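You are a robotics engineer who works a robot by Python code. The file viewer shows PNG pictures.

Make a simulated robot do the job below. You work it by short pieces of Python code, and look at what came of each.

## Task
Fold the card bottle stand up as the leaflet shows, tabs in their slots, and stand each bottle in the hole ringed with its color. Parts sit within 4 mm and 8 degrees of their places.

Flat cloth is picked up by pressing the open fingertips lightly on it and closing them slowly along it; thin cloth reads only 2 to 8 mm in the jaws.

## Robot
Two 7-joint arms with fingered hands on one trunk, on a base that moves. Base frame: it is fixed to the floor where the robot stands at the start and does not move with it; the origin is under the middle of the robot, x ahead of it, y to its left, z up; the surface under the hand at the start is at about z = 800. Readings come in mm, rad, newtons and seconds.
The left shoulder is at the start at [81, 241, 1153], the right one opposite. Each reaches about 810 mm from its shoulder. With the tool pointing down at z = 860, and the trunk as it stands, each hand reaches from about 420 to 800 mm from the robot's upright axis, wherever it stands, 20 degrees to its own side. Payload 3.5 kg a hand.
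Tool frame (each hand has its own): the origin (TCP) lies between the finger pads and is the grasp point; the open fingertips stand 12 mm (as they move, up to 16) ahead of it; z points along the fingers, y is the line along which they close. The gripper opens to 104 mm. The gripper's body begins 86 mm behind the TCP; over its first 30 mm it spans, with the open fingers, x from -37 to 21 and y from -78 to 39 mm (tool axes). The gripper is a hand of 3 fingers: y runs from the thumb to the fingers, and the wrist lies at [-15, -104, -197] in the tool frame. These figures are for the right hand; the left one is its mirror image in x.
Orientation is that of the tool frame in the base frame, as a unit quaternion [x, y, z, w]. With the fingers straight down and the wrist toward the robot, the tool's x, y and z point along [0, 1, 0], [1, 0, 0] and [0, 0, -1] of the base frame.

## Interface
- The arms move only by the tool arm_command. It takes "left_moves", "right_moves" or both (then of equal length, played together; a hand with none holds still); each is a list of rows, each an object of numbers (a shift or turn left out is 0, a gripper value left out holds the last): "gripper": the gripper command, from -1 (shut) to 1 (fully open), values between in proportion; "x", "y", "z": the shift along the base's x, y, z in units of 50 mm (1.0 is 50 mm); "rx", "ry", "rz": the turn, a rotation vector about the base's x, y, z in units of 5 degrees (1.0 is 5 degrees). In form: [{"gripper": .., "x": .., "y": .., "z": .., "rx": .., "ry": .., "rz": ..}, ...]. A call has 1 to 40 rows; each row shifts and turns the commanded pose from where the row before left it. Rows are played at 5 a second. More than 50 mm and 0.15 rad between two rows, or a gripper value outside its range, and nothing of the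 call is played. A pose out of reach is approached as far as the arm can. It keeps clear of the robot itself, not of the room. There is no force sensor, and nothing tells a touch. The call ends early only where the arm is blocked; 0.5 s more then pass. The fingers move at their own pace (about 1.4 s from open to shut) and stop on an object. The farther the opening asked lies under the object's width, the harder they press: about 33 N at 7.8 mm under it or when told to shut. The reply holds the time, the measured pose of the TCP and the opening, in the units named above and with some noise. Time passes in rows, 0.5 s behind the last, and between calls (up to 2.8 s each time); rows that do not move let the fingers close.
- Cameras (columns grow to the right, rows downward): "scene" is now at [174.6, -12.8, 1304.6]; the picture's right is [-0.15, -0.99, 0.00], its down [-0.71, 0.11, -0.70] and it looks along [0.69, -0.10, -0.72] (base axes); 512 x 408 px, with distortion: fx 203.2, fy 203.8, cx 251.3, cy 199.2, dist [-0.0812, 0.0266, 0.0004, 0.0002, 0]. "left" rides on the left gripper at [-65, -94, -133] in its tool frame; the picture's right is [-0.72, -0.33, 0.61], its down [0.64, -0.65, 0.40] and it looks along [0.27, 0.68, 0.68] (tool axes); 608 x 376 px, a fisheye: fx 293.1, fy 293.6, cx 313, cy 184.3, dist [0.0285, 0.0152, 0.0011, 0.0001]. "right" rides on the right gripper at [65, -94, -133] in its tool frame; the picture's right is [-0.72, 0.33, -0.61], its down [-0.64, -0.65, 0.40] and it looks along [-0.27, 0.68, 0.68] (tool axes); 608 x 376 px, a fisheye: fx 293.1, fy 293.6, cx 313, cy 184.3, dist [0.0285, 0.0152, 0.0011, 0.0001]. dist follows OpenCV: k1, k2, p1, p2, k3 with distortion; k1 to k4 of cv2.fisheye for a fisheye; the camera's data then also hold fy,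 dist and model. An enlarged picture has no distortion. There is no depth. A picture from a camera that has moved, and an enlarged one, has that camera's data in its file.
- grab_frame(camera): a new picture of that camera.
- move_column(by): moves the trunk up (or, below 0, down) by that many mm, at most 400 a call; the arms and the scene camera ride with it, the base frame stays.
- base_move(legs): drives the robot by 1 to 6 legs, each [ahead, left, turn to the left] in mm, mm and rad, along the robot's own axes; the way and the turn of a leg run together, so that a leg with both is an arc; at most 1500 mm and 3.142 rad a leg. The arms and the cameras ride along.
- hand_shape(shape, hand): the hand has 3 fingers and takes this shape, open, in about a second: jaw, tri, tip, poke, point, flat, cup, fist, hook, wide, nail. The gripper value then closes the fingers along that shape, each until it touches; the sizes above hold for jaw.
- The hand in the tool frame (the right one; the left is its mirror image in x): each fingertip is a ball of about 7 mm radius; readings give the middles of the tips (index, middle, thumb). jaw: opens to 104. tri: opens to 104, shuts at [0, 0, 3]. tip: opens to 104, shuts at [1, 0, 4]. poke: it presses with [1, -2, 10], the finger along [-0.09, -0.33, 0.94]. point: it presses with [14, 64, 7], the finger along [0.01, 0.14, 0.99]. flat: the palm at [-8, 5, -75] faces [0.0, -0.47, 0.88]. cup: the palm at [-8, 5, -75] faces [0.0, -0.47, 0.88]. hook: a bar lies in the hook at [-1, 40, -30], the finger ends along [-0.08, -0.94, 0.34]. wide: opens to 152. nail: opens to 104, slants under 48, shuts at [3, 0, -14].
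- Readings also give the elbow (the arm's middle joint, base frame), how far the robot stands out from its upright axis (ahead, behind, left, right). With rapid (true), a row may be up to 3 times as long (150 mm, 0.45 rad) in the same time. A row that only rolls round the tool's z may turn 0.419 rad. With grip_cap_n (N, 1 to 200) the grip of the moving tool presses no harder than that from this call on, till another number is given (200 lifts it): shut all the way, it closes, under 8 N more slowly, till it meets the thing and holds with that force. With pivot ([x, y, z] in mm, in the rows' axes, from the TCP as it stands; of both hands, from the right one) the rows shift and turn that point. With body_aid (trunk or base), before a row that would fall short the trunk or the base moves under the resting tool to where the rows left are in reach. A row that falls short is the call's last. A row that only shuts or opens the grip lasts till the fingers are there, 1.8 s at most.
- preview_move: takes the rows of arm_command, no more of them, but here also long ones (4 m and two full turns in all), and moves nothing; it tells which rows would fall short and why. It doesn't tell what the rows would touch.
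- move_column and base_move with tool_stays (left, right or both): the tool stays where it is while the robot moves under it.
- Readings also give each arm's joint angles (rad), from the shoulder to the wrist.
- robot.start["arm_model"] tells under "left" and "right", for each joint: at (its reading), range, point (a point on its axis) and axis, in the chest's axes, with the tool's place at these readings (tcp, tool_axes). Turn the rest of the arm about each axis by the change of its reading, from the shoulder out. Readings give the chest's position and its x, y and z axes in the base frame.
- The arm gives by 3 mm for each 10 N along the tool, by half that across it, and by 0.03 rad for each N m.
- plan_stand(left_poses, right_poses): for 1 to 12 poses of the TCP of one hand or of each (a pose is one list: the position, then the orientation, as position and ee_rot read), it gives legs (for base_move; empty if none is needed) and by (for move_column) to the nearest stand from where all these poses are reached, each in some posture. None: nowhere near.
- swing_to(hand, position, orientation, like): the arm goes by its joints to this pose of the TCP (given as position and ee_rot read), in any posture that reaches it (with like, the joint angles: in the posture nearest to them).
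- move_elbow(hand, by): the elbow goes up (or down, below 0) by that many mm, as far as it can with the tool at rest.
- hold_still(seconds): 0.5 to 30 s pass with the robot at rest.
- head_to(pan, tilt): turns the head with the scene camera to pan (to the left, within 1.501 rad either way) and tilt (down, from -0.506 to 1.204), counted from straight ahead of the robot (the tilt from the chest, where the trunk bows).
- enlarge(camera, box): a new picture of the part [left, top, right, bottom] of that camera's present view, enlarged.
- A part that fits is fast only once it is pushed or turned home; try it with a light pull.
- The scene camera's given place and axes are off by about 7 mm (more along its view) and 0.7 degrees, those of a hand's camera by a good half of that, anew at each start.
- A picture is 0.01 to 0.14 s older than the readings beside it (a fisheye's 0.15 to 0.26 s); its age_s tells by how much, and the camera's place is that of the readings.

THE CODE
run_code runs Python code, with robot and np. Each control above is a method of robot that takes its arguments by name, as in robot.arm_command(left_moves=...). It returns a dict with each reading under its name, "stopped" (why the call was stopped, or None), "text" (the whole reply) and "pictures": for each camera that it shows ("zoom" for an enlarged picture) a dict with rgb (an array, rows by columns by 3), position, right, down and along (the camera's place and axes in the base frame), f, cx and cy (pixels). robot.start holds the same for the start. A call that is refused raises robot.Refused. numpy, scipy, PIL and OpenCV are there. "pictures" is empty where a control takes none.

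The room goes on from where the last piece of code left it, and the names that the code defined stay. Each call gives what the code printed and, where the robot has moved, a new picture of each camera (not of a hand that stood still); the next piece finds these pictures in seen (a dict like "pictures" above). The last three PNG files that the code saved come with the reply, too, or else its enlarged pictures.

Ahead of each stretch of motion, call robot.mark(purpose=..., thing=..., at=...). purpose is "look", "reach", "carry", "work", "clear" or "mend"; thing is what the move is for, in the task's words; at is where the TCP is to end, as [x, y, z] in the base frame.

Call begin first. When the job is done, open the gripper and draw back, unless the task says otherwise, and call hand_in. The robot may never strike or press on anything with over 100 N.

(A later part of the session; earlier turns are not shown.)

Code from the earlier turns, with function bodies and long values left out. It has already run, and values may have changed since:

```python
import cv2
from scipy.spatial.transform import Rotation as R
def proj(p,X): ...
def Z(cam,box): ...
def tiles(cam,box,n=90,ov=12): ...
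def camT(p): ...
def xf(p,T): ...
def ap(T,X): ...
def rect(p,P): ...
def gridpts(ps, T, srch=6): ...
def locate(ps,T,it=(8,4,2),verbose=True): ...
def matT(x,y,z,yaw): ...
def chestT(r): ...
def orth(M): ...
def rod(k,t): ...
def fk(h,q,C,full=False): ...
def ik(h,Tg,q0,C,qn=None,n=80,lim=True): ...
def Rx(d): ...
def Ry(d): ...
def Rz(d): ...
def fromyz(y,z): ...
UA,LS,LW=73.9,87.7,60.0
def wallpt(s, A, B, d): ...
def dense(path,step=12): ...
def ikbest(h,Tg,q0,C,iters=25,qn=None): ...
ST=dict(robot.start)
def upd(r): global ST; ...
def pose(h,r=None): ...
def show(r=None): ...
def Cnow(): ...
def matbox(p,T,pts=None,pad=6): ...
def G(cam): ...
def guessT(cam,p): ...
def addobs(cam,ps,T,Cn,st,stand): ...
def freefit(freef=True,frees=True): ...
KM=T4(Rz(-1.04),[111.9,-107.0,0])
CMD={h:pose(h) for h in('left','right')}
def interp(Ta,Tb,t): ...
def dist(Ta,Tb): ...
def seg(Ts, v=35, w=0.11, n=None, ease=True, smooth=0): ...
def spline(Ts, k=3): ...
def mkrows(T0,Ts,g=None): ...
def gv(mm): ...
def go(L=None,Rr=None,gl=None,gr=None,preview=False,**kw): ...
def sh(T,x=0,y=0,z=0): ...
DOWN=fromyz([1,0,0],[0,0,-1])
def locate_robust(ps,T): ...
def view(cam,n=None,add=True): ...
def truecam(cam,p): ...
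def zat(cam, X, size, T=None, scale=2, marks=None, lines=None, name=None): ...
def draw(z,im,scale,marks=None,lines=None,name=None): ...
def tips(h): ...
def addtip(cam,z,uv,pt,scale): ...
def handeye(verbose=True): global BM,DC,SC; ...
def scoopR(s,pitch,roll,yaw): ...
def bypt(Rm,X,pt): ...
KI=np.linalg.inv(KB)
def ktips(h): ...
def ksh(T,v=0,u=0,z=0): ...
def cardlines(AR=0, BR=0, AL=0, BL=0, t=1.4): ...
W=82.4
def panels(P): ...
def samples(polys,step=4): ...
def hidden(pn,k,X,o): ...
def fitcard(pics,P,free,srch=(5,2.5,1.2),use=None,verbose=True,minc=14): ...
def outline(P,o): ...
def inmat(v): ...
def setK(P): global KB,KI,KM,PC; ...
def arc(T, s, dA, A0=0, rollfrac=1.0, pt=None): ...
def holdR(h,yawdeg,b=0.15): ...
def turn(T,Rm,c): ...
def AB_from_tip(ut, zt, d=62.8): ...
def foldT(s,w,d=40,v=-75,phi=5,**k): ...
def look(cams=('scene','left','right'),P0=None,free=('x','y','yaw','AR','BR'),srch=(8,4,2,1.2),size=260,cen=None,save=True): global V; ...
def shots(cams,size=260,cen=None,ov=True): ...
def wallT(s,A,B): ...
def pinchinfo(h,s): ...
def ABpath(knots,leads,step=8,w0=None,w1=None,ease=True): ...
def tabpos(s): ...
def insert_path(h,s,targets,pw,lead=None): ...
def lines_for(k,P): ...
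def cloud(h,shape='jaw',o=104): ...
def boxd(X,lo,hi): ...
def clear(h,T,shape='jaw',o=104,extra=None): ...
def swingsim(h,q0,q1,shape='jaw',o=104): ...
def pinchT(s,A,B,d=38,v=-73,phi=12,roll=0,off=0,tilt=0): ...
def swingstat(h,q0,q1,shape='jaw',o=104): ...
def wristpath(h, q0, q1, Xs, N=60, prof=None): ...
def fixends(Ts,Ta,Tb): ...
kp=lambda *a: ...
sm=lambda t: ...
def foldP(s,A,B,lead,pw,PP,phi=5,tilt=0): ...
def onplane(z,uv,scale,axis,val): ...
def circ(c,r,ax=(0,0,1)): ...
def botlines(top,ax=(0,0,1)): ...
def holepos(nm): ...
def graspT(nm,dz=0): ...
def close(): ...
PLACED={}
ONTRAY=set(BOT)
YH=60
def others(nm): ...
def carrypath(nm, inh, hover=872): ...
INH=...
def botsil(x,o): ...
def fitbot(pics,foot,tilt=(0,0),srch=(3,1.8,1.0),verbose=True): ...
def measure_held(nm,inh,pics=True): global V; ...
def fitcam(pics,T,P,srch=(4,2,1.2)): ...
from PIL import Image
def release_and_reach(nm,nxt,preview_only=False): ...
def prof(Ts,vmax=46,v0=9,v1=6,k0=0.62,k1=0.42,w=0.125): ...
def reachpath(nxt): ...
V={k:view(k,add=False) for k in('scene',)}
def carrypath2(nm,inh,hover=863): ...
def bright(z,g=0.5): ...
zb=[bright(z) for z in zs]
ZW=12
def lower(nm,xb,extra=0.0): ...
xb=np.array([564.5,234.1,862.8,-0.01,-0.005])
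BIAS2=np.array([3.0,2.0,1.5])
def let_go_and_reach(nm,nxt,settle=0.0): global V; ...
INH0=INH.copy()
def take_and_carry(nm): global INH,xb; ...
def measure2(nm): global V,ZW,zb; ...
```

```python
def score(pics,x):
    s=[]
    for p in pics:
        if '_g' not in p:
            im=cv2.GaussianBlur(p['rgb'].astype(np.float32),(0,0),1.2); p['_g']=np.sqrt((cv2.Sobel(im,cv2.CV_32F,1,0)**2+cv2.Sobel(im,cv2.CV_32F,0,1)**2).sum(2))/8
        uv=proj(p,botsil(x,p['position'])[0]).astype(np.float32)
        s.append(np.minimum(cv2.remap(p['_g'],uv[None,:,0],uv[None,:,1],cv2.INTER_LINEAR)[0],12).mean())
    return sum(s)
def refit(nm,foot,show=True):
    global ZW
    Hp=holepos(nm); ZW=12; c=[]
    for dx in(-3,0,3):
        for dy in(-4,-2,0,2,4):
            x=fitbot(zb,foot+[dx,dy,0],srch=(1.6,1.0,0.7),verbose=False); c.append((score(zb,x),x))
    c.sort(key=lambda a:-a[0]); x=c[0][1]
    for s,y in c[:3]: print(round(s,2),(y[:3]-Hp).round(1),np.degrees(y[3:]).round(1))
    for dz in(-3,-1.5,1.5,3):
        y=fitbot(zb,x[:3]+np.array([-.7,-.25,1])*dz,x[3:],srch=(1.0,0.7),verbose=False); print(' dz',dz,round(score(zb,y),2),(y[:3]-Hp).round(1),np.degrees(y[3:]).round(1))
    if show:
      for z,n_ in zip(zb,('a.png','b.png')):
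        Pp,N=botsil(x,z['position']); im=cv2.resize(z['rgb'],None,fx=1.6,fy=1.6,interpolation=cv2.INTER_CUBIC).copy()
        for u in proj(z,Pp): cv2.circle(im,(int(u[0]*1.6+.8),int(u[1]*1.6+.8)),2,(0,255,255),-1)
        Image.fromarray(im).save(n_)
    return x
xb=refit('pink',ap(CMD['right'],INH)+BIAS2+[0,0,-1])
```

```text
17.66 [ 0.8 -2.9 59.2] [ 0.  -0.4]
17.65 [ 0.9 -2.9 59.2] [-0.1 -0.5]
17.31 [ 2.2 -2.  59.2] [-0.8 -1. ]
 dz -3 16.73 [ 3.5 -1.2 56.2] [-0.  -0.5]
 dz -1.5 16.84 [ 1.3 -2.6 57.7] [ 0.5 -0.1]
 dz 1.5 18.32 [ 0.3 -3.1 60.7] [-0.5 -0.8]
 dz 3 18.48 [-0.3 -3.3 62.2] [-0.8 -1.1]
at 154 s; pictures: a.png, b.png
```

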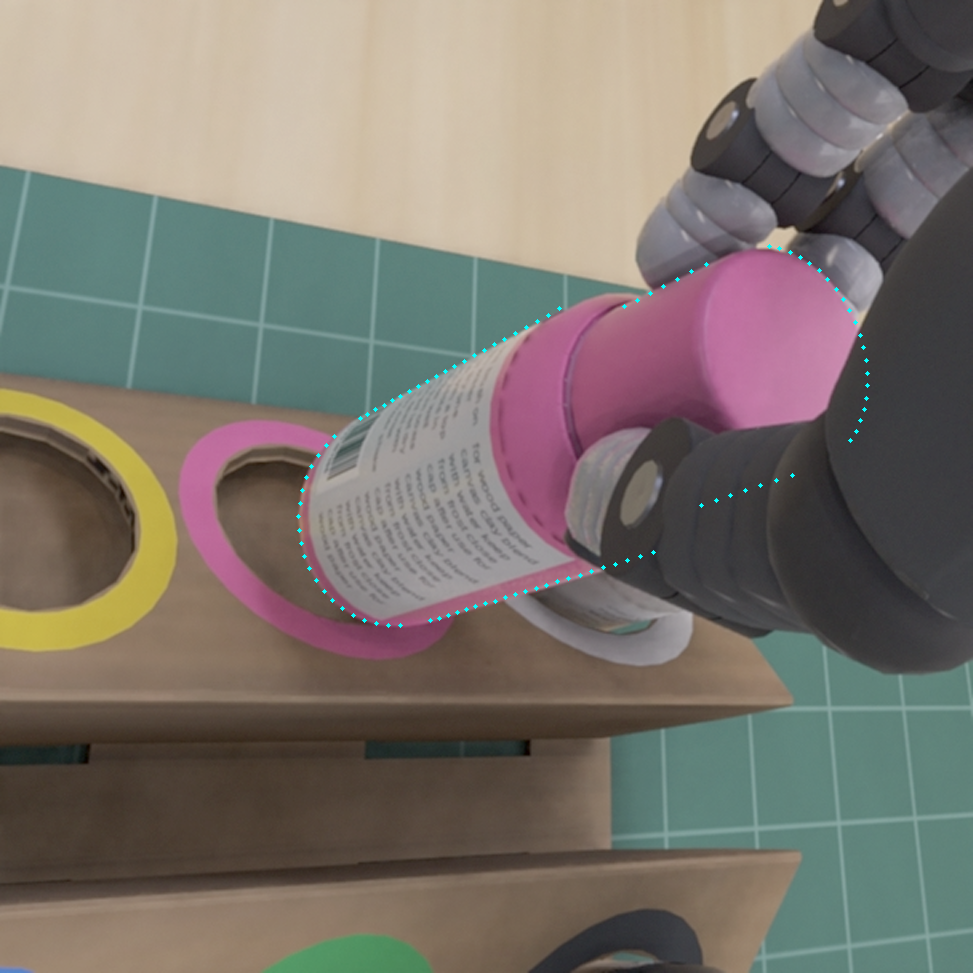

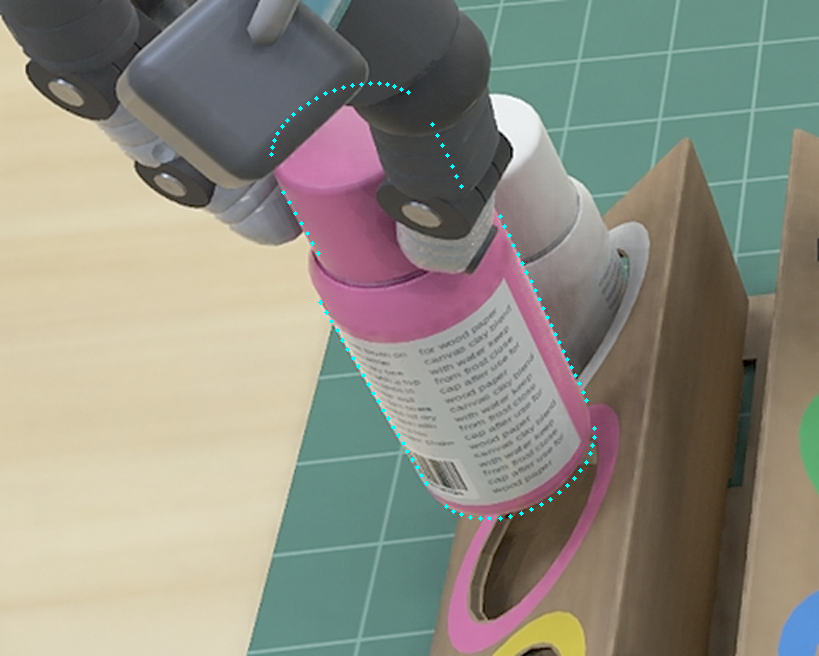

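```python
xb=np.r_[holepos('pink')+[0.6,-2.95,60.0],-0.004,-0.009]
ok=lower('pink',xb)
xb2=measure_held('pink',INH)
```

```text
shift [ -0.5   3.1 -60. ]
right err [-0.6  1.6  2. ] [0.1 0.1 0.2] open 17.7 q [1.491, 0.021, -1.386, 1.473, 1.061, -1.117, 0.403]
right err [-0.4  0.8  1.4] [0.  0.1 0.1] open 17.7 q [1.447, 0.023, -1.41, 1.463, 1.021, -1.08, 0.401]
n 143 rms 0.077 cam in mat [-200.6 -249.3  497.6] mat in nominal [395.8 408.4 806.5] [ 0.05  0.5  -0.62]
n 12 rms 0.017 cam in mat [  -6.6 -123.7  234.5] mat in nominal [412.8 395.2 793.9] [-0.34  0.04 -1.06]
{'x': 102.23, 'y': -116.62, 'yaw': -0.35, 'AR': 134.42, 'BR': 134.7, 'AL': 134.51, 'BL': 135.8} med 0.21 {'base': 69, 'slope-1': 55, 'slope1': 140, 'wall1': 38, 'wall-1': 14}
bottle foot [507.6 317.7 804.1] shift [-0.6 -4.3 -0. ] tilt [2.8 2.2] n [50, 38] med 0.2
foot - hole [-4.7 -2.4  1.3]
at 156 s; pictures: scene, right, a.png, b.png
```

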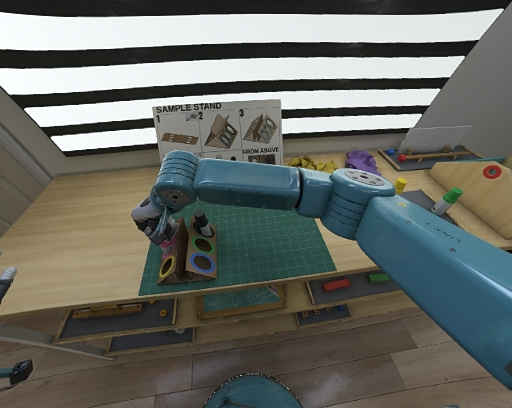

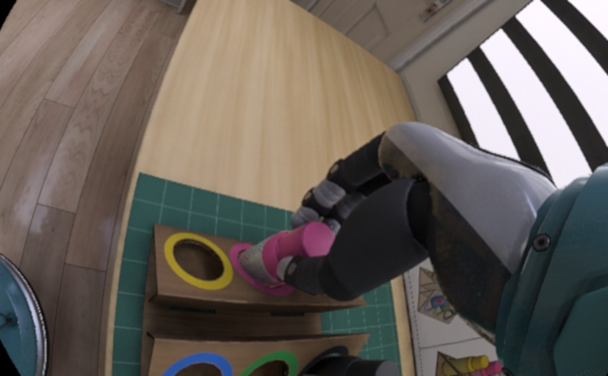

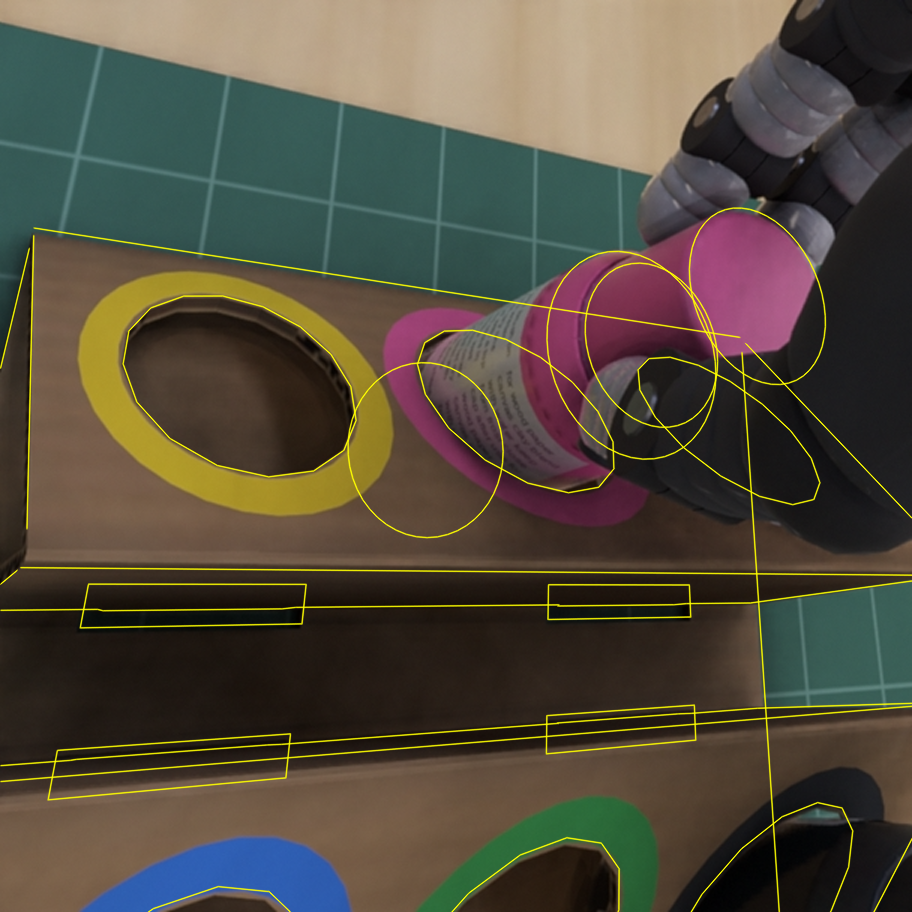

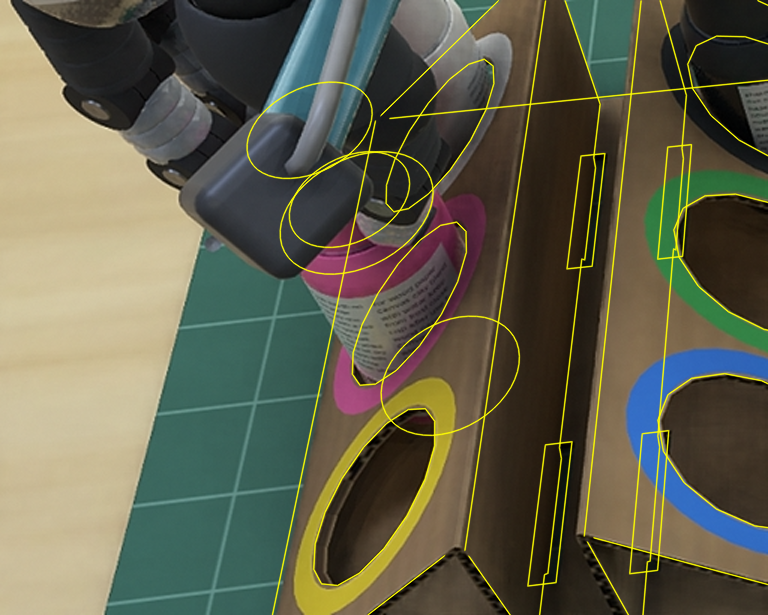

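```python
let_go_and_reach('pink','green',settle=1.0)
```

```text
26 [[508.0, 322.0, 906.0], [508.0, 322.0, 928.0], [508.0, 314.0, 964.0], [509.0, 270.0, 971.0], [511.0, 226.0, 971.0], [527.0, -443.0, 969.0], [528.0, -488.0, 968.0], [529.0, -520.0, 954.0], [529.0, -521.0, 931.0], [529.0, -521.0, 915.0], [529.0, -521.0, 904.0], [529.0, -521.0, 897.0]]
every row is in reach

opened 40.1
right err [0.4 1.  0.9] [0.  0.2 0. ] open 40.1 q [1.265, 1.4, -1.185, 1.063, 1.395, -0.827, 0.244]
n 199 rms 0.082 cam in mat [-200.2 -249.6  497.7] mat in nominal [395.9 408.4 806.2] [ 0.03  0.46 -0.62]
{'x': 102.27, 'y': -116.53, 'yaw': -0.36, 'AR': 134.42, 'BR': 134.7, 'AL': 134.51, 'BL': 135.8} med 0.21 {'base': 42, 'slope-1': 65, 'slope1': 80, 'wall1': 28, 'wall-1': 15}
at 163 s; pictures: scene, right, a.png, b.png
```

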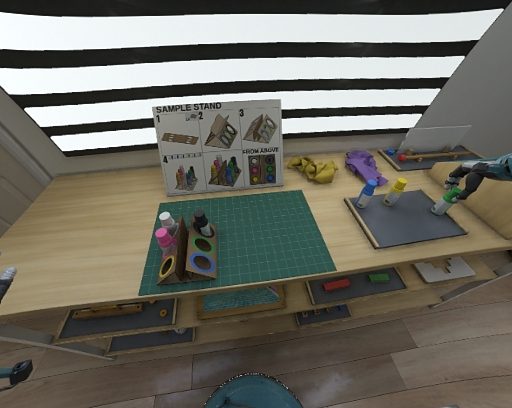

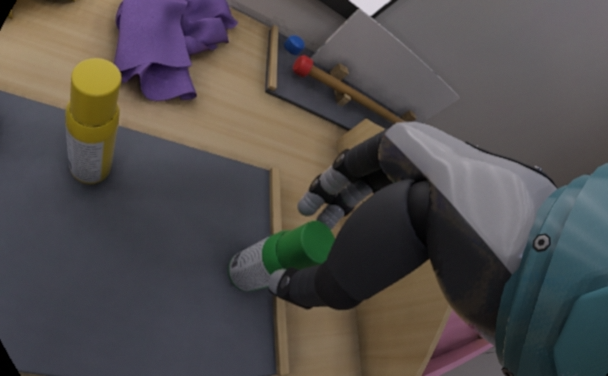

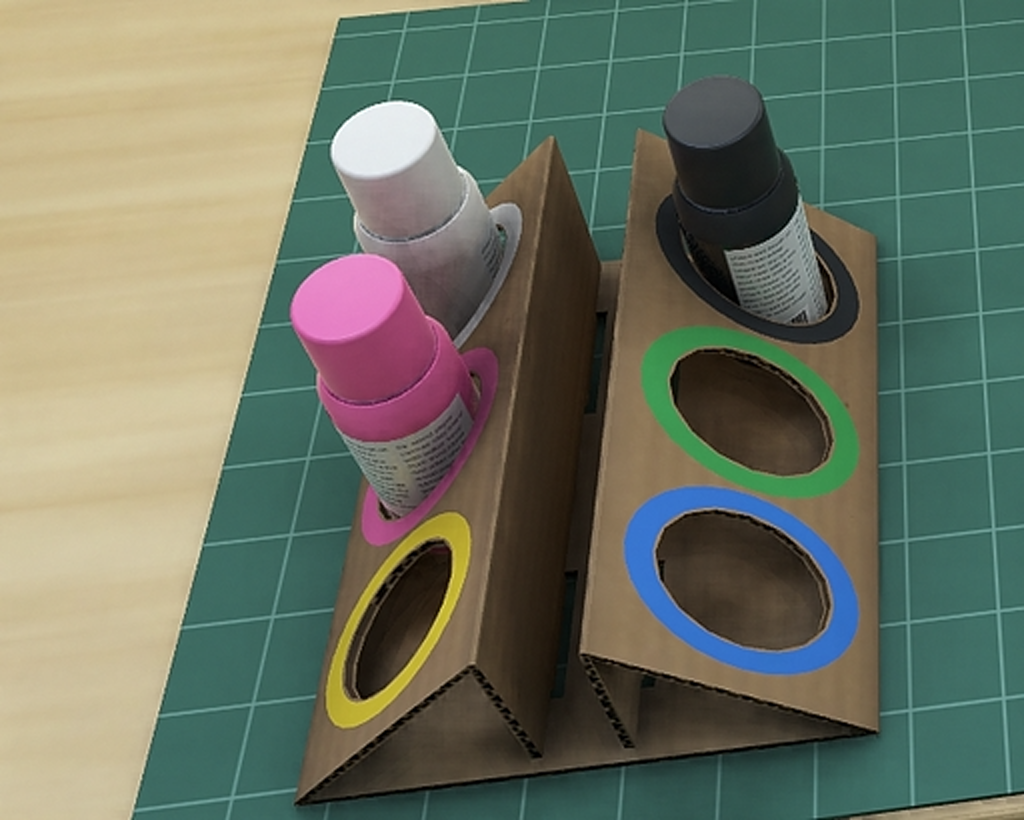

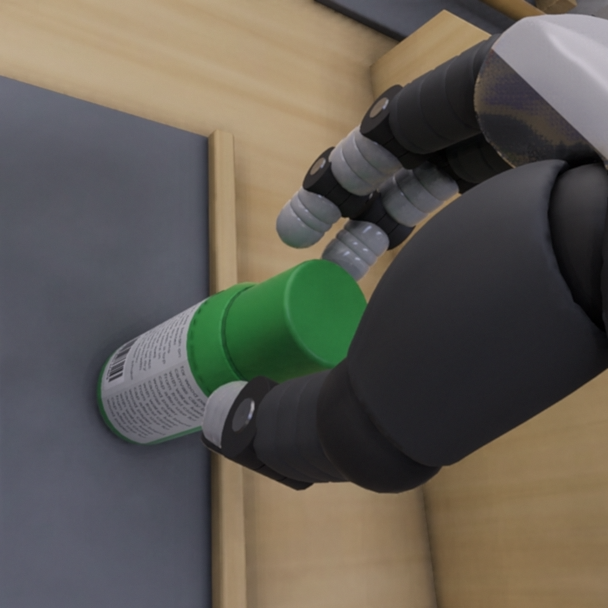

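```python
BIAS2=np.array([3.2,1.5,1.5]); RB=17.15
def measure2(nm):
    global V,ZW,zb
    V={k:view(k,add=False) for k in('scene','right')}
    foot=ap(CMD['right'],INH)+BIAS2
    zb=[bright(zat('right',foot+[0,0,45],170,T=V['right']['T'])[0],0.65),bright(zat('scene',foot+[0,0,45],66,T=V['scene']['T'])[0],0.65)]
    cs=[]
    for k in V:
        pts=ap(KM,[[a,b,c] for a in(-W,W) for b,c in((-UA,0),(UA,0),(0,65))]); box=matbox(V[k]['p'],V[k]['T'],pts,pad=8)
        if box and V[k]['ok']: cs+=[xf(p,V[k]['T']) for p in tiles(k,box,n=90 if k=='scene' else 200)]
    setK(fitcard(cs,PC,['x','y','yaw'],srch=(3,1.5,1.0)))
    return refit(nm,foot)
take_and_carry('green')
```

```text
carry heights 60 40 gap 17.9
24 [[529.0, -521.0, 907.0], [529.0, -520.0, 924.0], [529.0, -508.0, 947.0], [528.0, -468.0, 959.0], [526.0, -424.0, 962.0], [525.0, -380.0, 964.0], [510.0, 104.0, 988.0], [509.0, 148.0, 990.0], [508.0, 189.0, 992.0], [507.0, 217.0, 991.0], [506.0, 233.0, 982.0], [506.0, 233.0, 969.0], [506.0, 233.0, 960.0], [506.0, 233.0, 954.0]]
every row is in reach

closed 22.1 [[6.7, 15.6, 4.2], [-11.2, 18.1, 3.9], [0.6, -18.5, 2.9]] [529.3, -520.3, 898.3]
right err [-0.1  0.7  1.2] [ 0.   0.1 -0.1] open 19.9 q [1.527, 0.302, -1.318, 1.754, 1.164, -1.187, 0.389]
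n 176 rms 0.069 cam in mat [-200.  -249.5  496.9] mat in nominal [395.8 408.4 806.4] [ 0.05  0.47 -0.62]
n 45 rms 0.055 cam in mat [  -5.2 -211.1  293.2] mat in nominal [413.9 394.2 794.1] [-0.25 -0.04 -1.18]
{'x': 102.27, 'y': -116.63, 'yaw': -0.34, 'AR': 134.42, 'BR': 134.7, 'AL': 134.51, 'BL': 135.8} med 0.2 {'base': 87, 'slope-1': 126, 'slope1': 176, 'wall1': 44, 'wall-1': 14}
16.15 [ 1.2  0.1 60.2] [ 0.4 -0.2]
16.12 [ 1.2  0.  60.2] [ 0.3 -0.2]
15.19 [ 2.1  2.2 60.2] [ 0.1 -1.6]
 dz -3 15.24 [ 3.   0.4 57.2] [0.9 0.3]
 dz -1.5 15.81 [ 2.1  0.1 58.7] [0.7 0.1]
 dz 1.5 16.69 [ 0.2  0.1 61.7] [ 0.3 -0.8]
 dz 3 16.55 [-0.6  0.2 63.2] [ 0.2 -1.4]
at 170 s; pictures: scene, right, a.png, b.png
```

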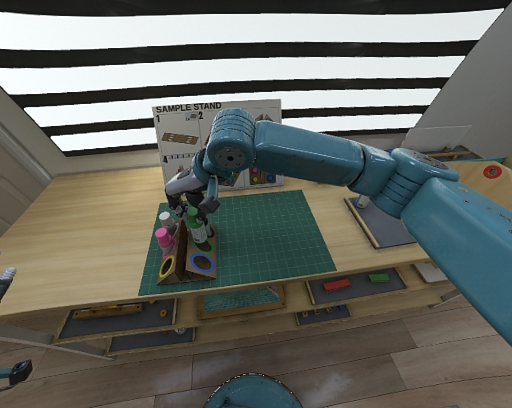

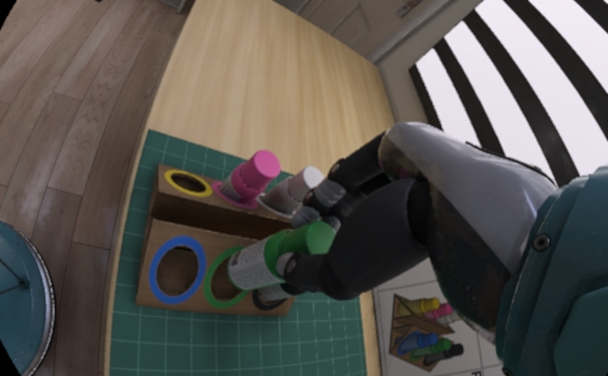

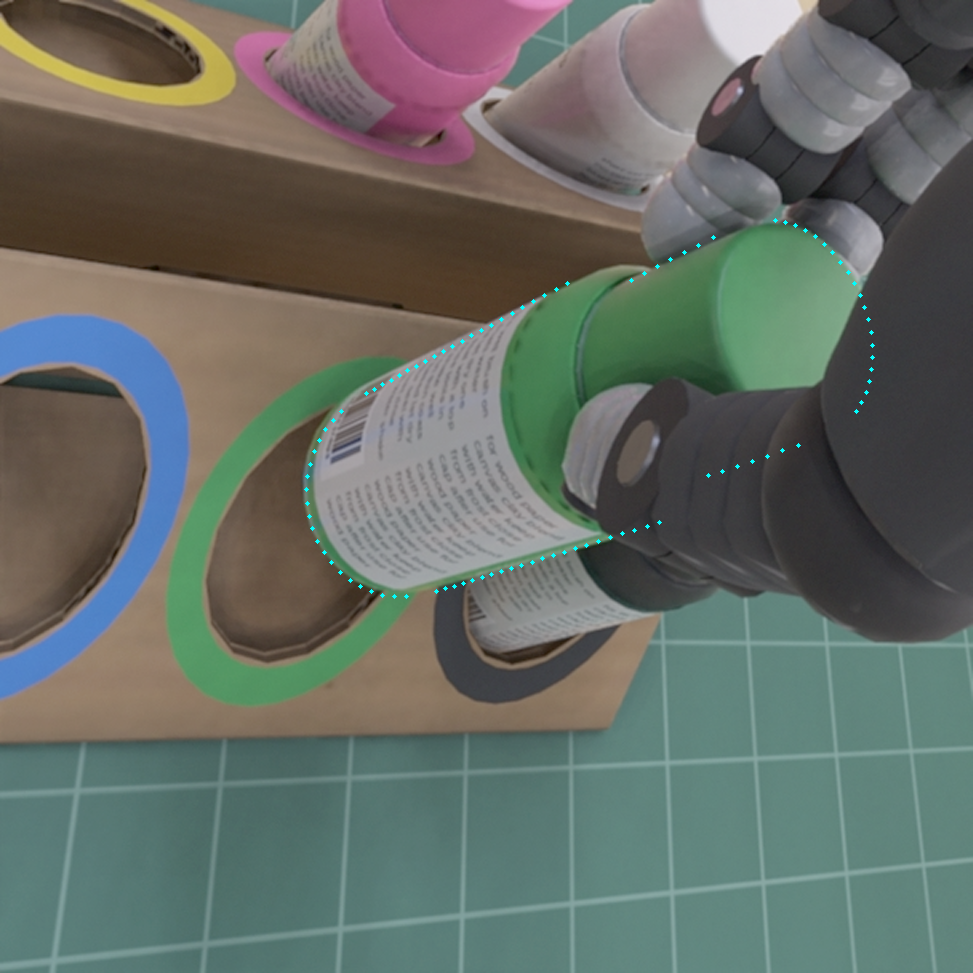

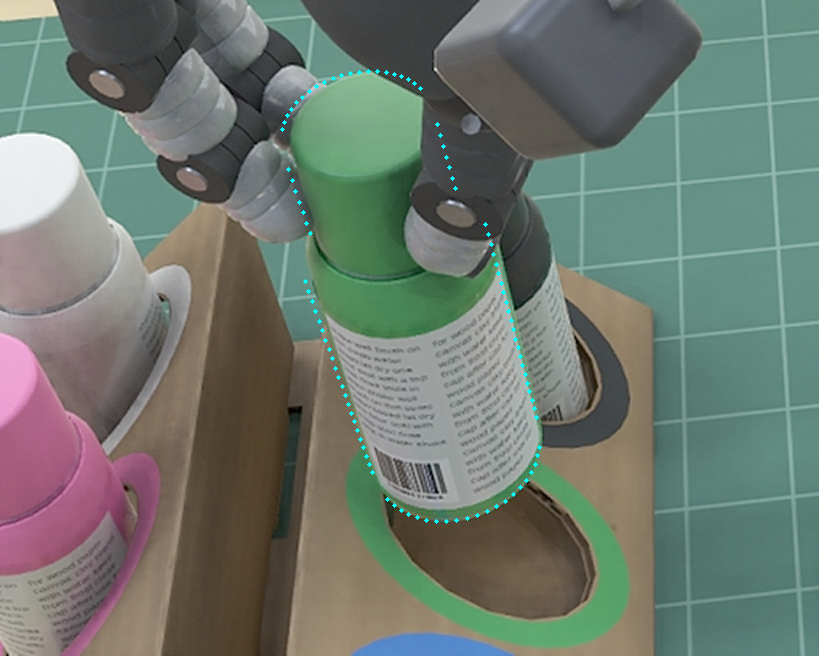

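```python
xb=np.r_[holepos('green')+[0.7,-0.1,61.0],0.004,-0.008]
ok=lower('green',xb)
def check(nm):
    global V
    V={k:view(k,add=False) for k in('scene','right')}
    cs=[xf(p,V['scene']['T']) for p in tiles('scene',matbox(V['scene']['p'],V['scene']['T'],ap(KM,[[a,b,c] for a in(-W,W) for b,c in((-UA,0),(UA,0),(0,65))]),pad=8),n=90)]
    setK(fitcard(cs,PC,['x','y','yaw'],srch=(3,1.5,1.0)))
    zat('scene',holepos(nm)+[0,0,45],70,T=V['scene']['T'],scale=1.5,name='a.png')
    z=Z('right',[170,150,390,370]); Image.fromarray(z['rgb']).save('b.png')
check('green')
```

```text
shift [ -0.8   0.3 -61. ]
right err [0.1 0.2 2.5] [ 0.   0.1 -0.1] open 19.9 q [1.459, 0.311, -1.353, 1.752, 1.096, -1.136, 0.384]
right err [-0.9 -0.2  1.3] [ 0.   0.1 -0. ] open 20.0 q [1.415, 0.311, -1.377, 1.738, 1.052, -1.098, 0.377]
n 146 rms 0.072 cam in mat [-200.1 -249.5  496.9] mat in nominal [395.9 408.5 806.5] [ 0.04  0.48 -0.62]
n 39 rms 0.054 cam in mat [  -6.5 -212.4  233.6] mat in nominal [412.2 396.3 795. ] [-0.19 -0.16 -1.05]
{'x': 102.29, 'y': -116.62, 'yaw': -0.31, 'AR': 134.42, 'BR': 134.7, 'AL': 134.51, 'BL': 135.8} med 0.21 {'base': 40, 'slope-1': 29, 'slope1': 71, 'wall1': 14, 'wall-1': 16}
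at 172 s; pictures: scene, right, a.png, b.png
```

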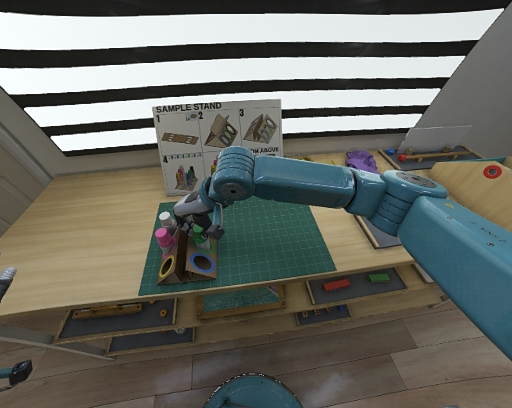

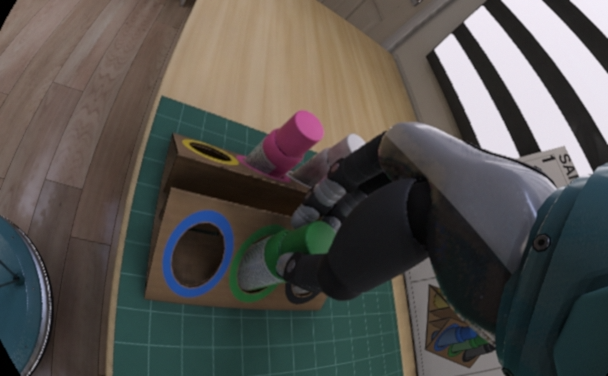

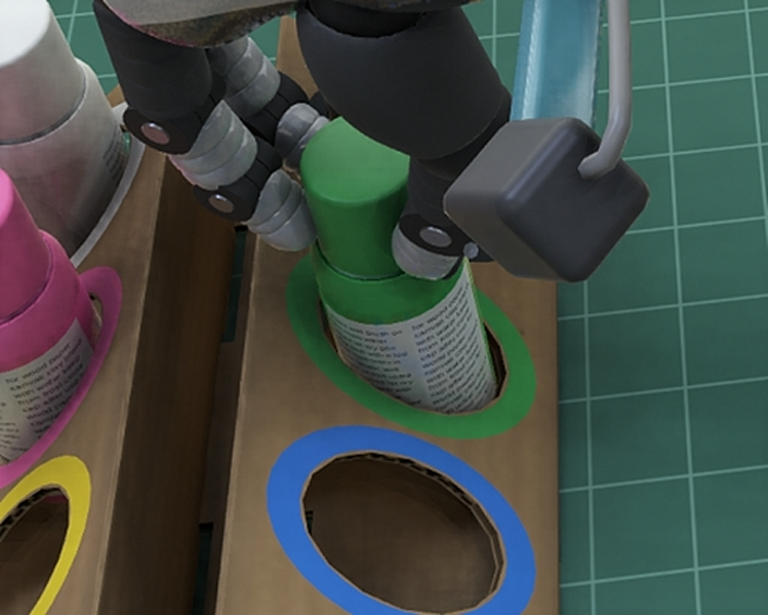

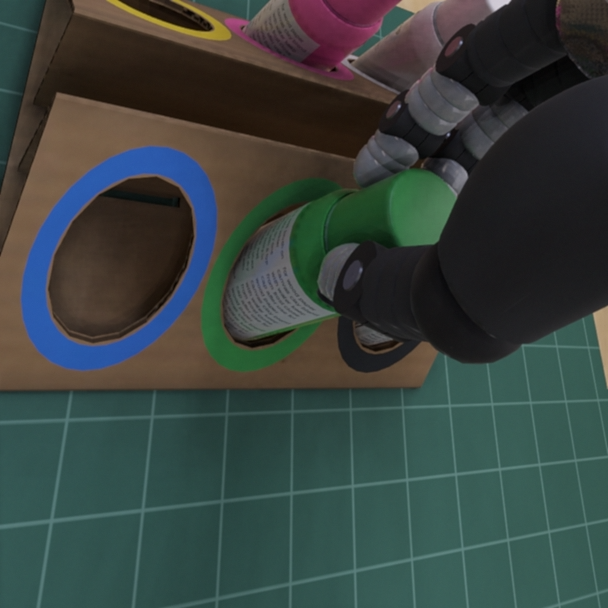

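```python
let_go_and_reach('green','yellow',settle=1.4)
```

```text
21 [[506.0, 234.0, 904.0], [506.0, 234.0, 926.0], [507.0, 227.0, 963.0], [513.0, 184.0, 970.0], [519.0, 139.0, 970.0], [584.0, -303.0, 969.0], [590.0, -347.0, 969.0], [595.0, -379.0, 955.0], [595.0, -380.0, 931.0], [595.0, -380.0, 915.0], [595.0, -380.0, 904.0], [595.0, -380.0, 897.0]]
every row is in reach

opened 41.4
right err [0.6 1.1 2.8] [-0.   0.4  0.2] open 42.1 q [1.295, 1.276, -1.168, 1.365, 1.147, -0.944, 0.522]
n 198 rms 0.072 cam in mat [-200.3 -249.7  497.5] mat in nominal [395.9 408.5 806.3] [ 0.03  0.47 -0.63]
{'x': 102.26, 'y': -116.62, 'yaw': -0.35, 'AR': 134.42, 'BR': 134.7, 'AL': 134.51, 'BL': 135.8} med 0.21 {'base': 37, 'slope-1': 49, 'slope1': 79, 'wall1': 28, 'wall-1': 15}
at 178 s; pictures: scene, right, a.png, b.png
```

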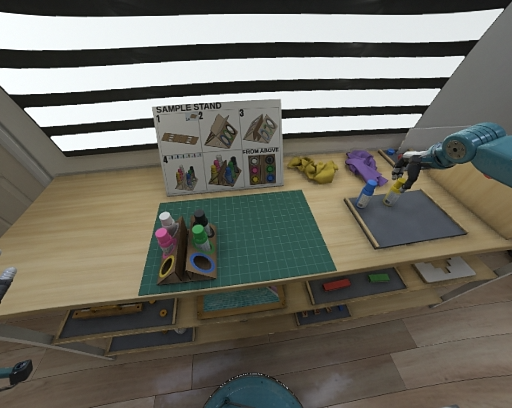

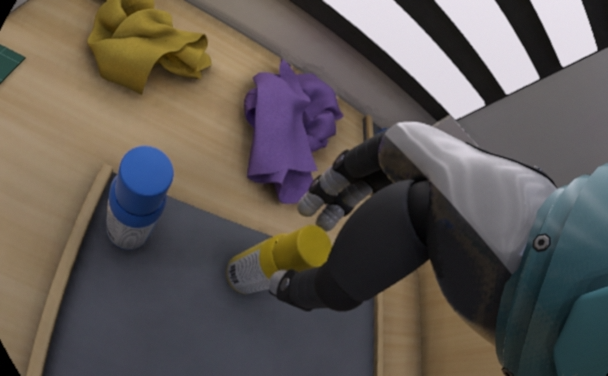

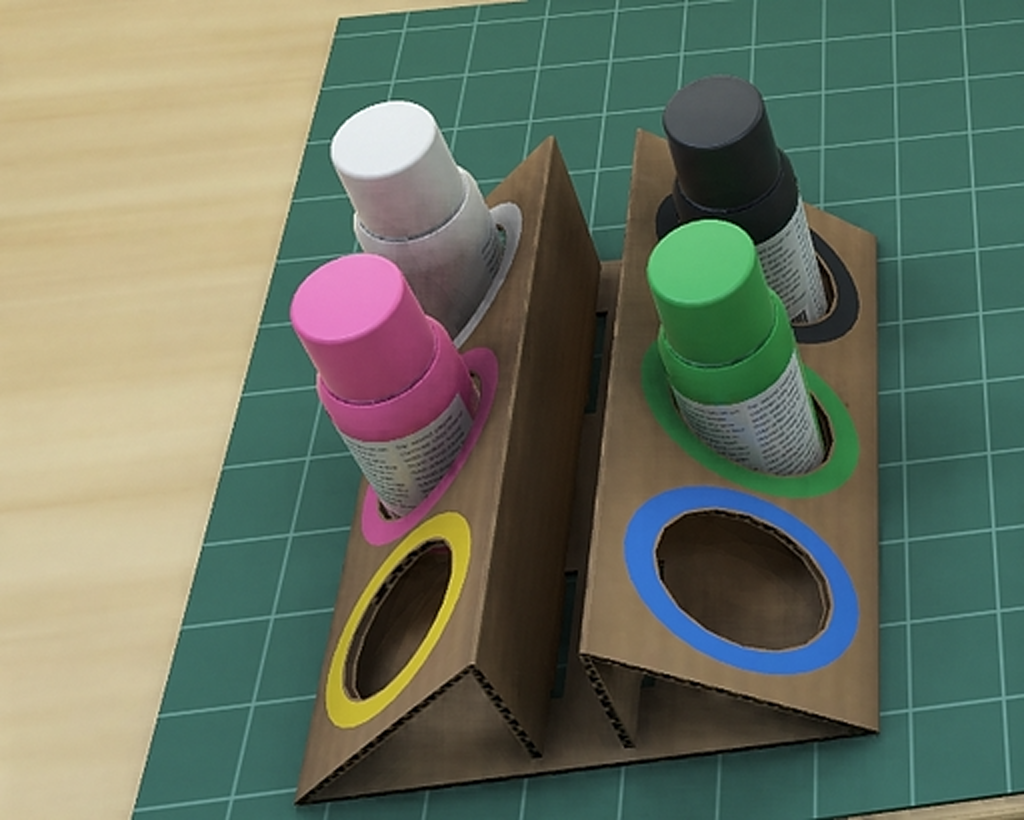

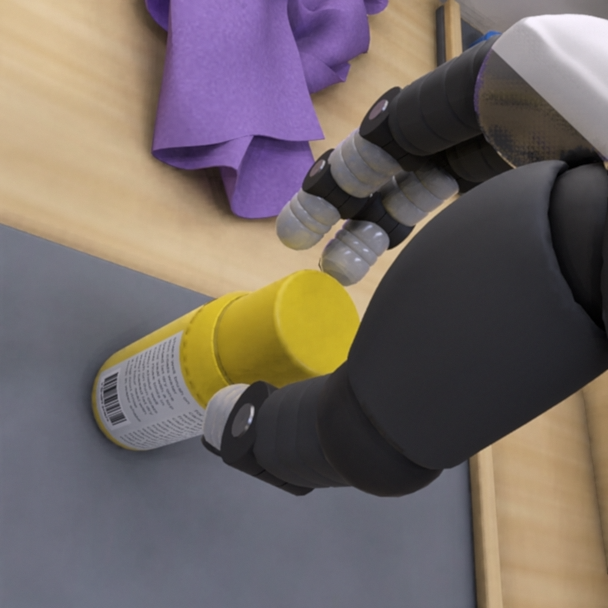

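```python
carrypath2_=carrypath2
def carrypath2(nm,inh,hover=863):
    if nm!='yellow': return carrypath2_(nm,inh,hover)
    T0=CMD['right']; Hp=holepos(nm); Te=sh(bypt(Rz(YH)@DOWN,[Hp[0],Hp[1],hover],inh),*(-BIAS2))
    def at(f,x,y,z):
        T=interp(T0,Te,f); T[:3,3]=[x,y,z]; return T
    z0=T0[2,3]; ex,ey,ez=Te[:3,3]
    Ts=spline([T0,at(0.01,T0[0,3],T0[1,3],z0+35),at(0.08,545,-365,z0+60),at(0.2,505,-250,z0+68),at(0.5,465,0,z0+82),at(0.8,ex-5,200,ez+42),at(0.97,ex,ey,ez+42),sh(Te,0,0,12),Te],4)
    g={}
    for T in seg(Ts,v=6,ease=False):
        f=ap(T,inh)+BIAS2
        for c,zt in others(nm): g[tuple(c.round())]=min(g.get(tuple(c.round()),1e9),max(np.linalg.norm(f[:2]-c)-35,f[2]-zt))
        k=ap(KI,f)
        if abs(k[0])<100 and abs(k[1])<92 and np.linalg.norm(f[:2]-Hp[:2])>4: g['stand']=min(g.get('stand',1e9),k[2]-min(66,1.03*(74-(abs(k[1])-17))+3))
    print({k:round(float(v),1) for k,v in g.items()}); assert min(g.values())>10
    return prof(Ts,vmax=45,v0=8,k0=0.5,v1=5,k1=0.4)
take_and_carry('yellow')
```

```text
{(np.int64(599), np.int64(-279)): 41.6, (np.float64(563.0), np.float64(319.0)): 67.0, (np.float64(561.0), np.float64(233.0)): 68.0, (np.float64(512.0), np.float64(320.0)): 16.0, (np.float64(510.0), np.float64(234.0)): 17.2, 'stand': 35.4}
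24 [[595.0, -380.0, 907.0], [593.0, -379.0, 923.0], [576.0, -374.0, 941.0], [546.0, -352.0, 955.0], [527.0, -314.0, 961.0], [514.0, -272.0, 963.0], [455.0, 199.0, 995.0], [455.0, 242.0, 996.0], [456.0, 281.0, 996.0], [457.0, 308.0, 992.0], [458.0, 321.0, 981.0], [458.0, 321.0, 969.0], [458.0, 321.0, 960.0], [458.0, 321.0, 954.0]]
every row is in reach

closed 19.9 [[6.1, 13.0, 4.3], [-11.7, 18.3, 3.2], [-0.6, -19.0, 3.6]] [595.2, -378.5, 900.1]
right err [-0.5  2.1  1.9] [ 0.  -0.4 -0.1] open 17.9 q [1.532, 0.04, -1.361, 1.696, 1.028, -1.248, 0.593]
n 176 rms 0.08 cam in mat [-200.5 -249.5  498.2] mat in nominal [395.9 408.4 806.3] [ 0.03  0.47 -0.62]
n 12 rms 0.028 cam in mat [ -57.3 -125.3  292.9] mat in nominal [412.8 396.3 795.7] [-0.32 -0.03 -1.06]
{'x': 102.25, 'y': -116.68, 'yaw': -0.33, 'AR': 134.42, 'BR': 134.7, 'AL': 134.51, 'BL': 135.8} med 0.2 {'base': 85, 'slope-1': 58, 'slope1': 98, 'wall1': 33, 'wall-1': 15}
18.85 [ 3.8 -3.4 60.2] [-1.5  0.4]
18.85 [ 3.8 -3.4 60.2] [-1.5  0.4]
15.68 [ 2.1 -4.5 60.2] [-0.5  1. ]
 dz -3 16.92 [ 4.9 -2.8 57.2] [-0.8  0.9]
 dz -1.5 17.62 [ 4.4 -3.1 58.7] [-1.2  0.6]
 dz 1.5 18.84 [ 3.1 -3.8 61.7] [-1.9  0.2]
 dz 3 18.82 [ 2.5 -4.  63.2] [-2.2 -0.2]
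at 185 s; pictures: scene, right, a.png, b.png
```

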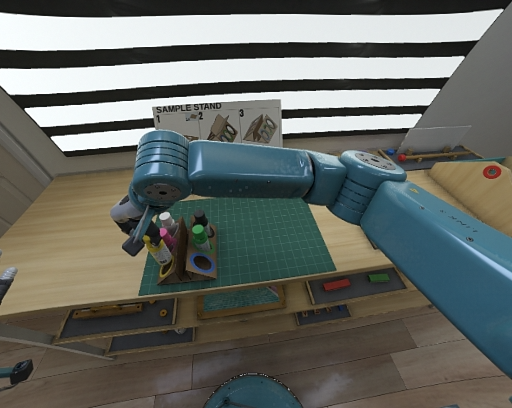

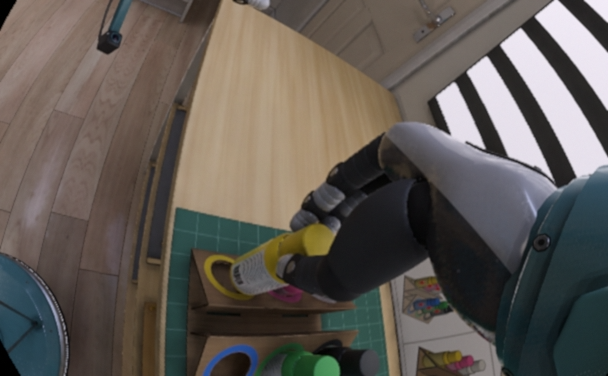

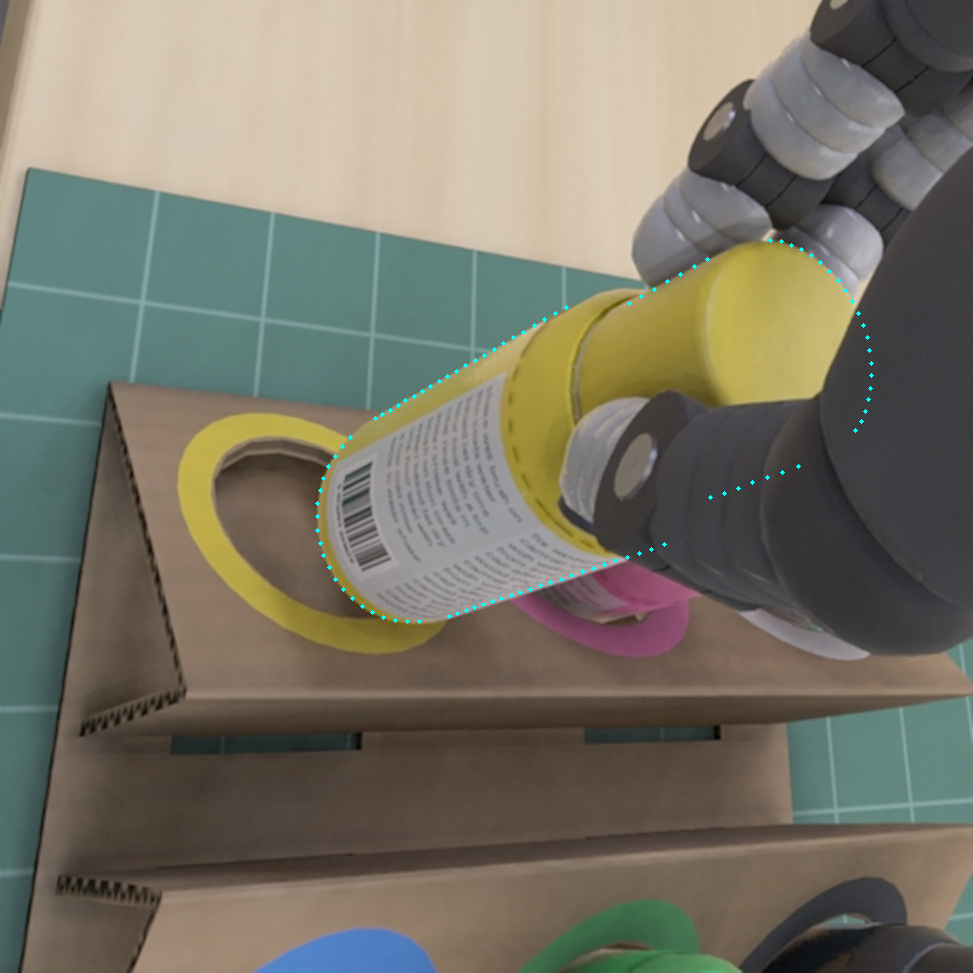

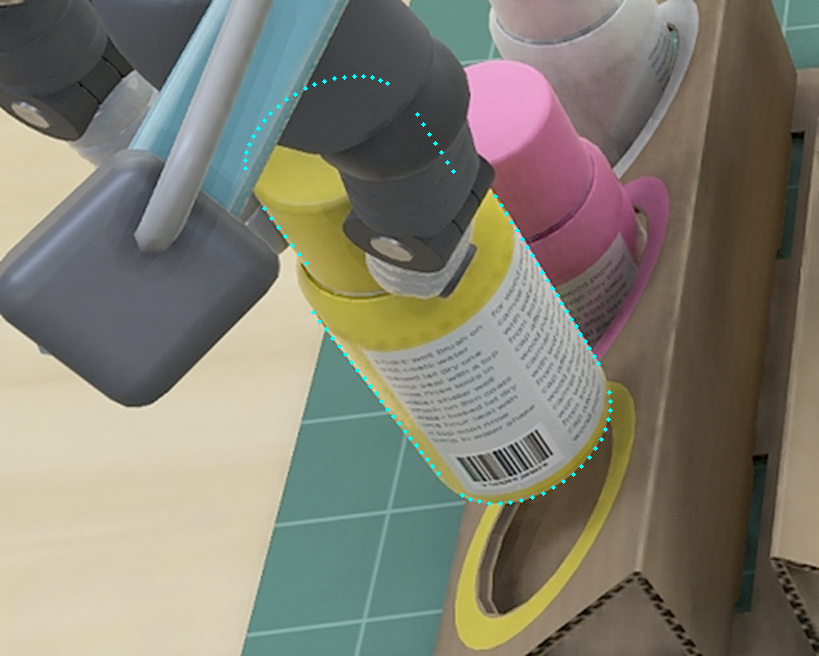

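```python
def lower(nm,xb,extra=0.0,kt=0.85):
    Hp=holepos(nm); T0=CMD['right']; d=Hp-xb[:3]; tl=xb[3:5]*kt; d[:2]-=(xb[3:5]-tl)*22
    Rc=R.from_rotvec([tl[1],-tl[0],0]).as_matrix()
    T1=T0.copy(); T1[:3,:3]=Rc@T0[:3,:3]; T1[:3,3]=xb[:3]+Rc@(T0[:3,3]-xb[:3])
    print('shift',d.round(1),'axis after',(Rc@np.r_[xb[3:5],1]).round(4))
    a=sh(T1,d[0],d[1],-6); e=sh(T1,d[0],d[1],d[2]-extra); m=sh(e,0,0,24)
    robot.mark(purpose='carry',thing=nm+' bottle',at=[float(v) for v in e[:3,3]])
    go(Rr=[sh(interp(T0,a,0.7),0,0,2),a,interp(a,m,0.3),interp(a,m,0.68),m])
    er=pose('right')[:3,3]-CMD['right'][:3,3]
    if er[2]>4.0: print('resistance; stop'); return False
    go(Rr=[interp(m,e,f) for f in(0.3,0.62,0.87,1.0,1.0)])
    return True
xb=np.r_[holepos('yellow')+[3.6,-3.4,60.4],np.radians([-1.5,0.4])]
ok=lower('yellow',xb); check('yellow')
```

```text
shift [ -3.5   3.4 -60.4] axis after [-3.9000e-03  1.0000e-03  1.0004e+00]
right err [0.2 1.2 1.3] [ 0.   0.1 -0.1] open 17.8 q [1.475, 0.047, -1.412, 1.67, 0.995, -1.182, 0.586]
right err [-0.1  0.3  2.4] [ 0.   0.1 -0.1] open 17.9 q [1.433, 0.049, -1.44, 1.658, 0.951, -1.148, 0.585]
n 104 rms 0.08 cam in mat [-201.  -249.3  497.2] mat in nominal [395.9 408.4 806.6] [ 0.06  0.53 -0.61]
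n 12 rms 0.095 cam in mat [ -54.9 -124.   235.8] mat in nominal [413.4 395.4 794.4] [-0.27 -0.09 -1.16]
{'x': 102.31, 'y': -116.52, 'yaw': -0.29, 'AR': 134.42, 'BR': 134.7, 'AL': 134.51, 'BL': 135.8} med 0.2 {'base': 40, 'slope-1': 39, 'slope1': 50, 'wall1': 16, 'wall-1': 16}
at 188 s; pictures: scene, right, a.png, b.png
```

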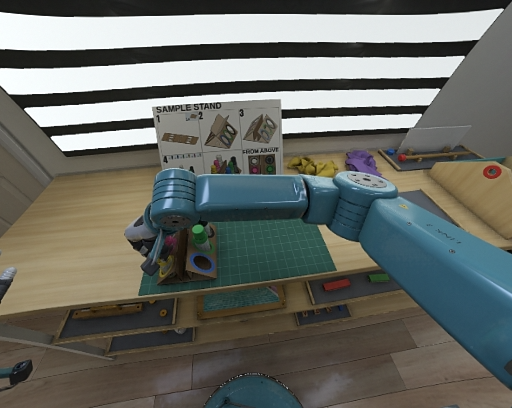

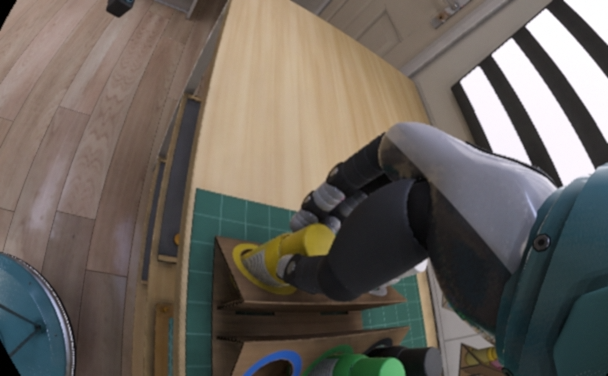

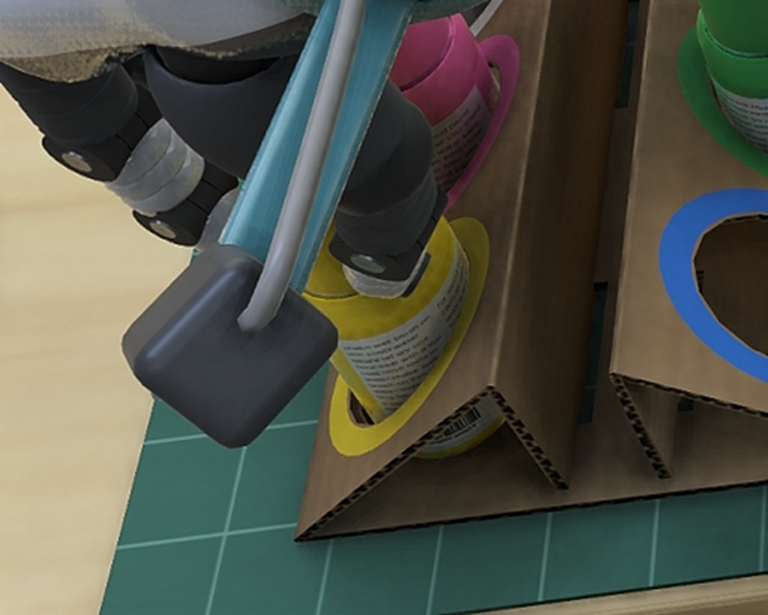

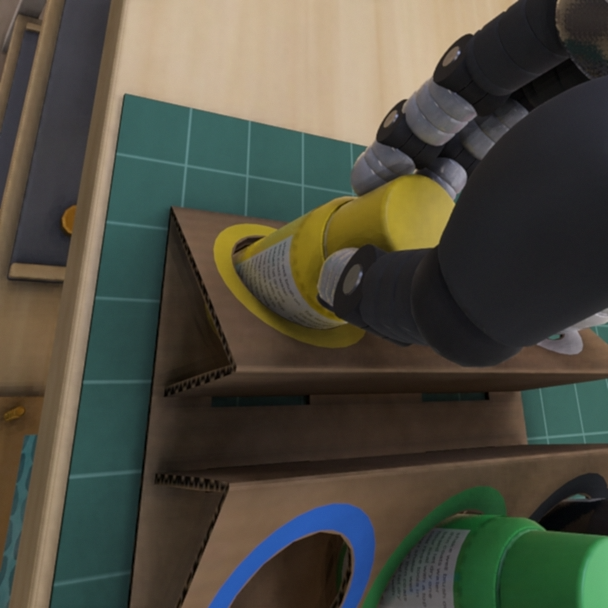

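```python
let_go_and_reach('yellow','blue',settle=0.8)
```

```text
21 [[456.0, 324.0, 905.0], [456.0, 324.0, 928.0], [458.0, 317.0, 964.0], [468.0, 275.0, 971.0], [478.0, 231.0, 971.0], [582.0, -202.0, 969.0], [592.0, -246.0, 969.0], [600.0, -276.0, 955.0], [600.0, -277.0, 931.0], [600.0, -277.0, 915.0], [600.0, -277.0, 904.0], [600.0, -277.0, 897.0]]
every row is in reach

opened 41.5
right err [-0.8  1.   1.8] [ 0.1 -0.2  0.2] open 41.3 q [1.272, 1.236, -1.157, 1.611, 1.052, -0.993, 0.641]
n 195 rms 0.08 cam in mat [-200.1 -249.5  497.4] mat in nominal [395.9 408.4 806.2] [ 0.03  0.46 -0.62]
{'x': 102.32, 'y': -116.45, 'yaw': -0.37, 'AR': 134.42, 'BR': 134.7, 'AL': 134.51, 'BL': 135.8} med 0.26 {'base': 47, 'slope-1': 44, 'slope1': 57, 'wall1': 28, 'wall-1': 14}
at 194 s; pictures: scene, right, a.png, b.png
```

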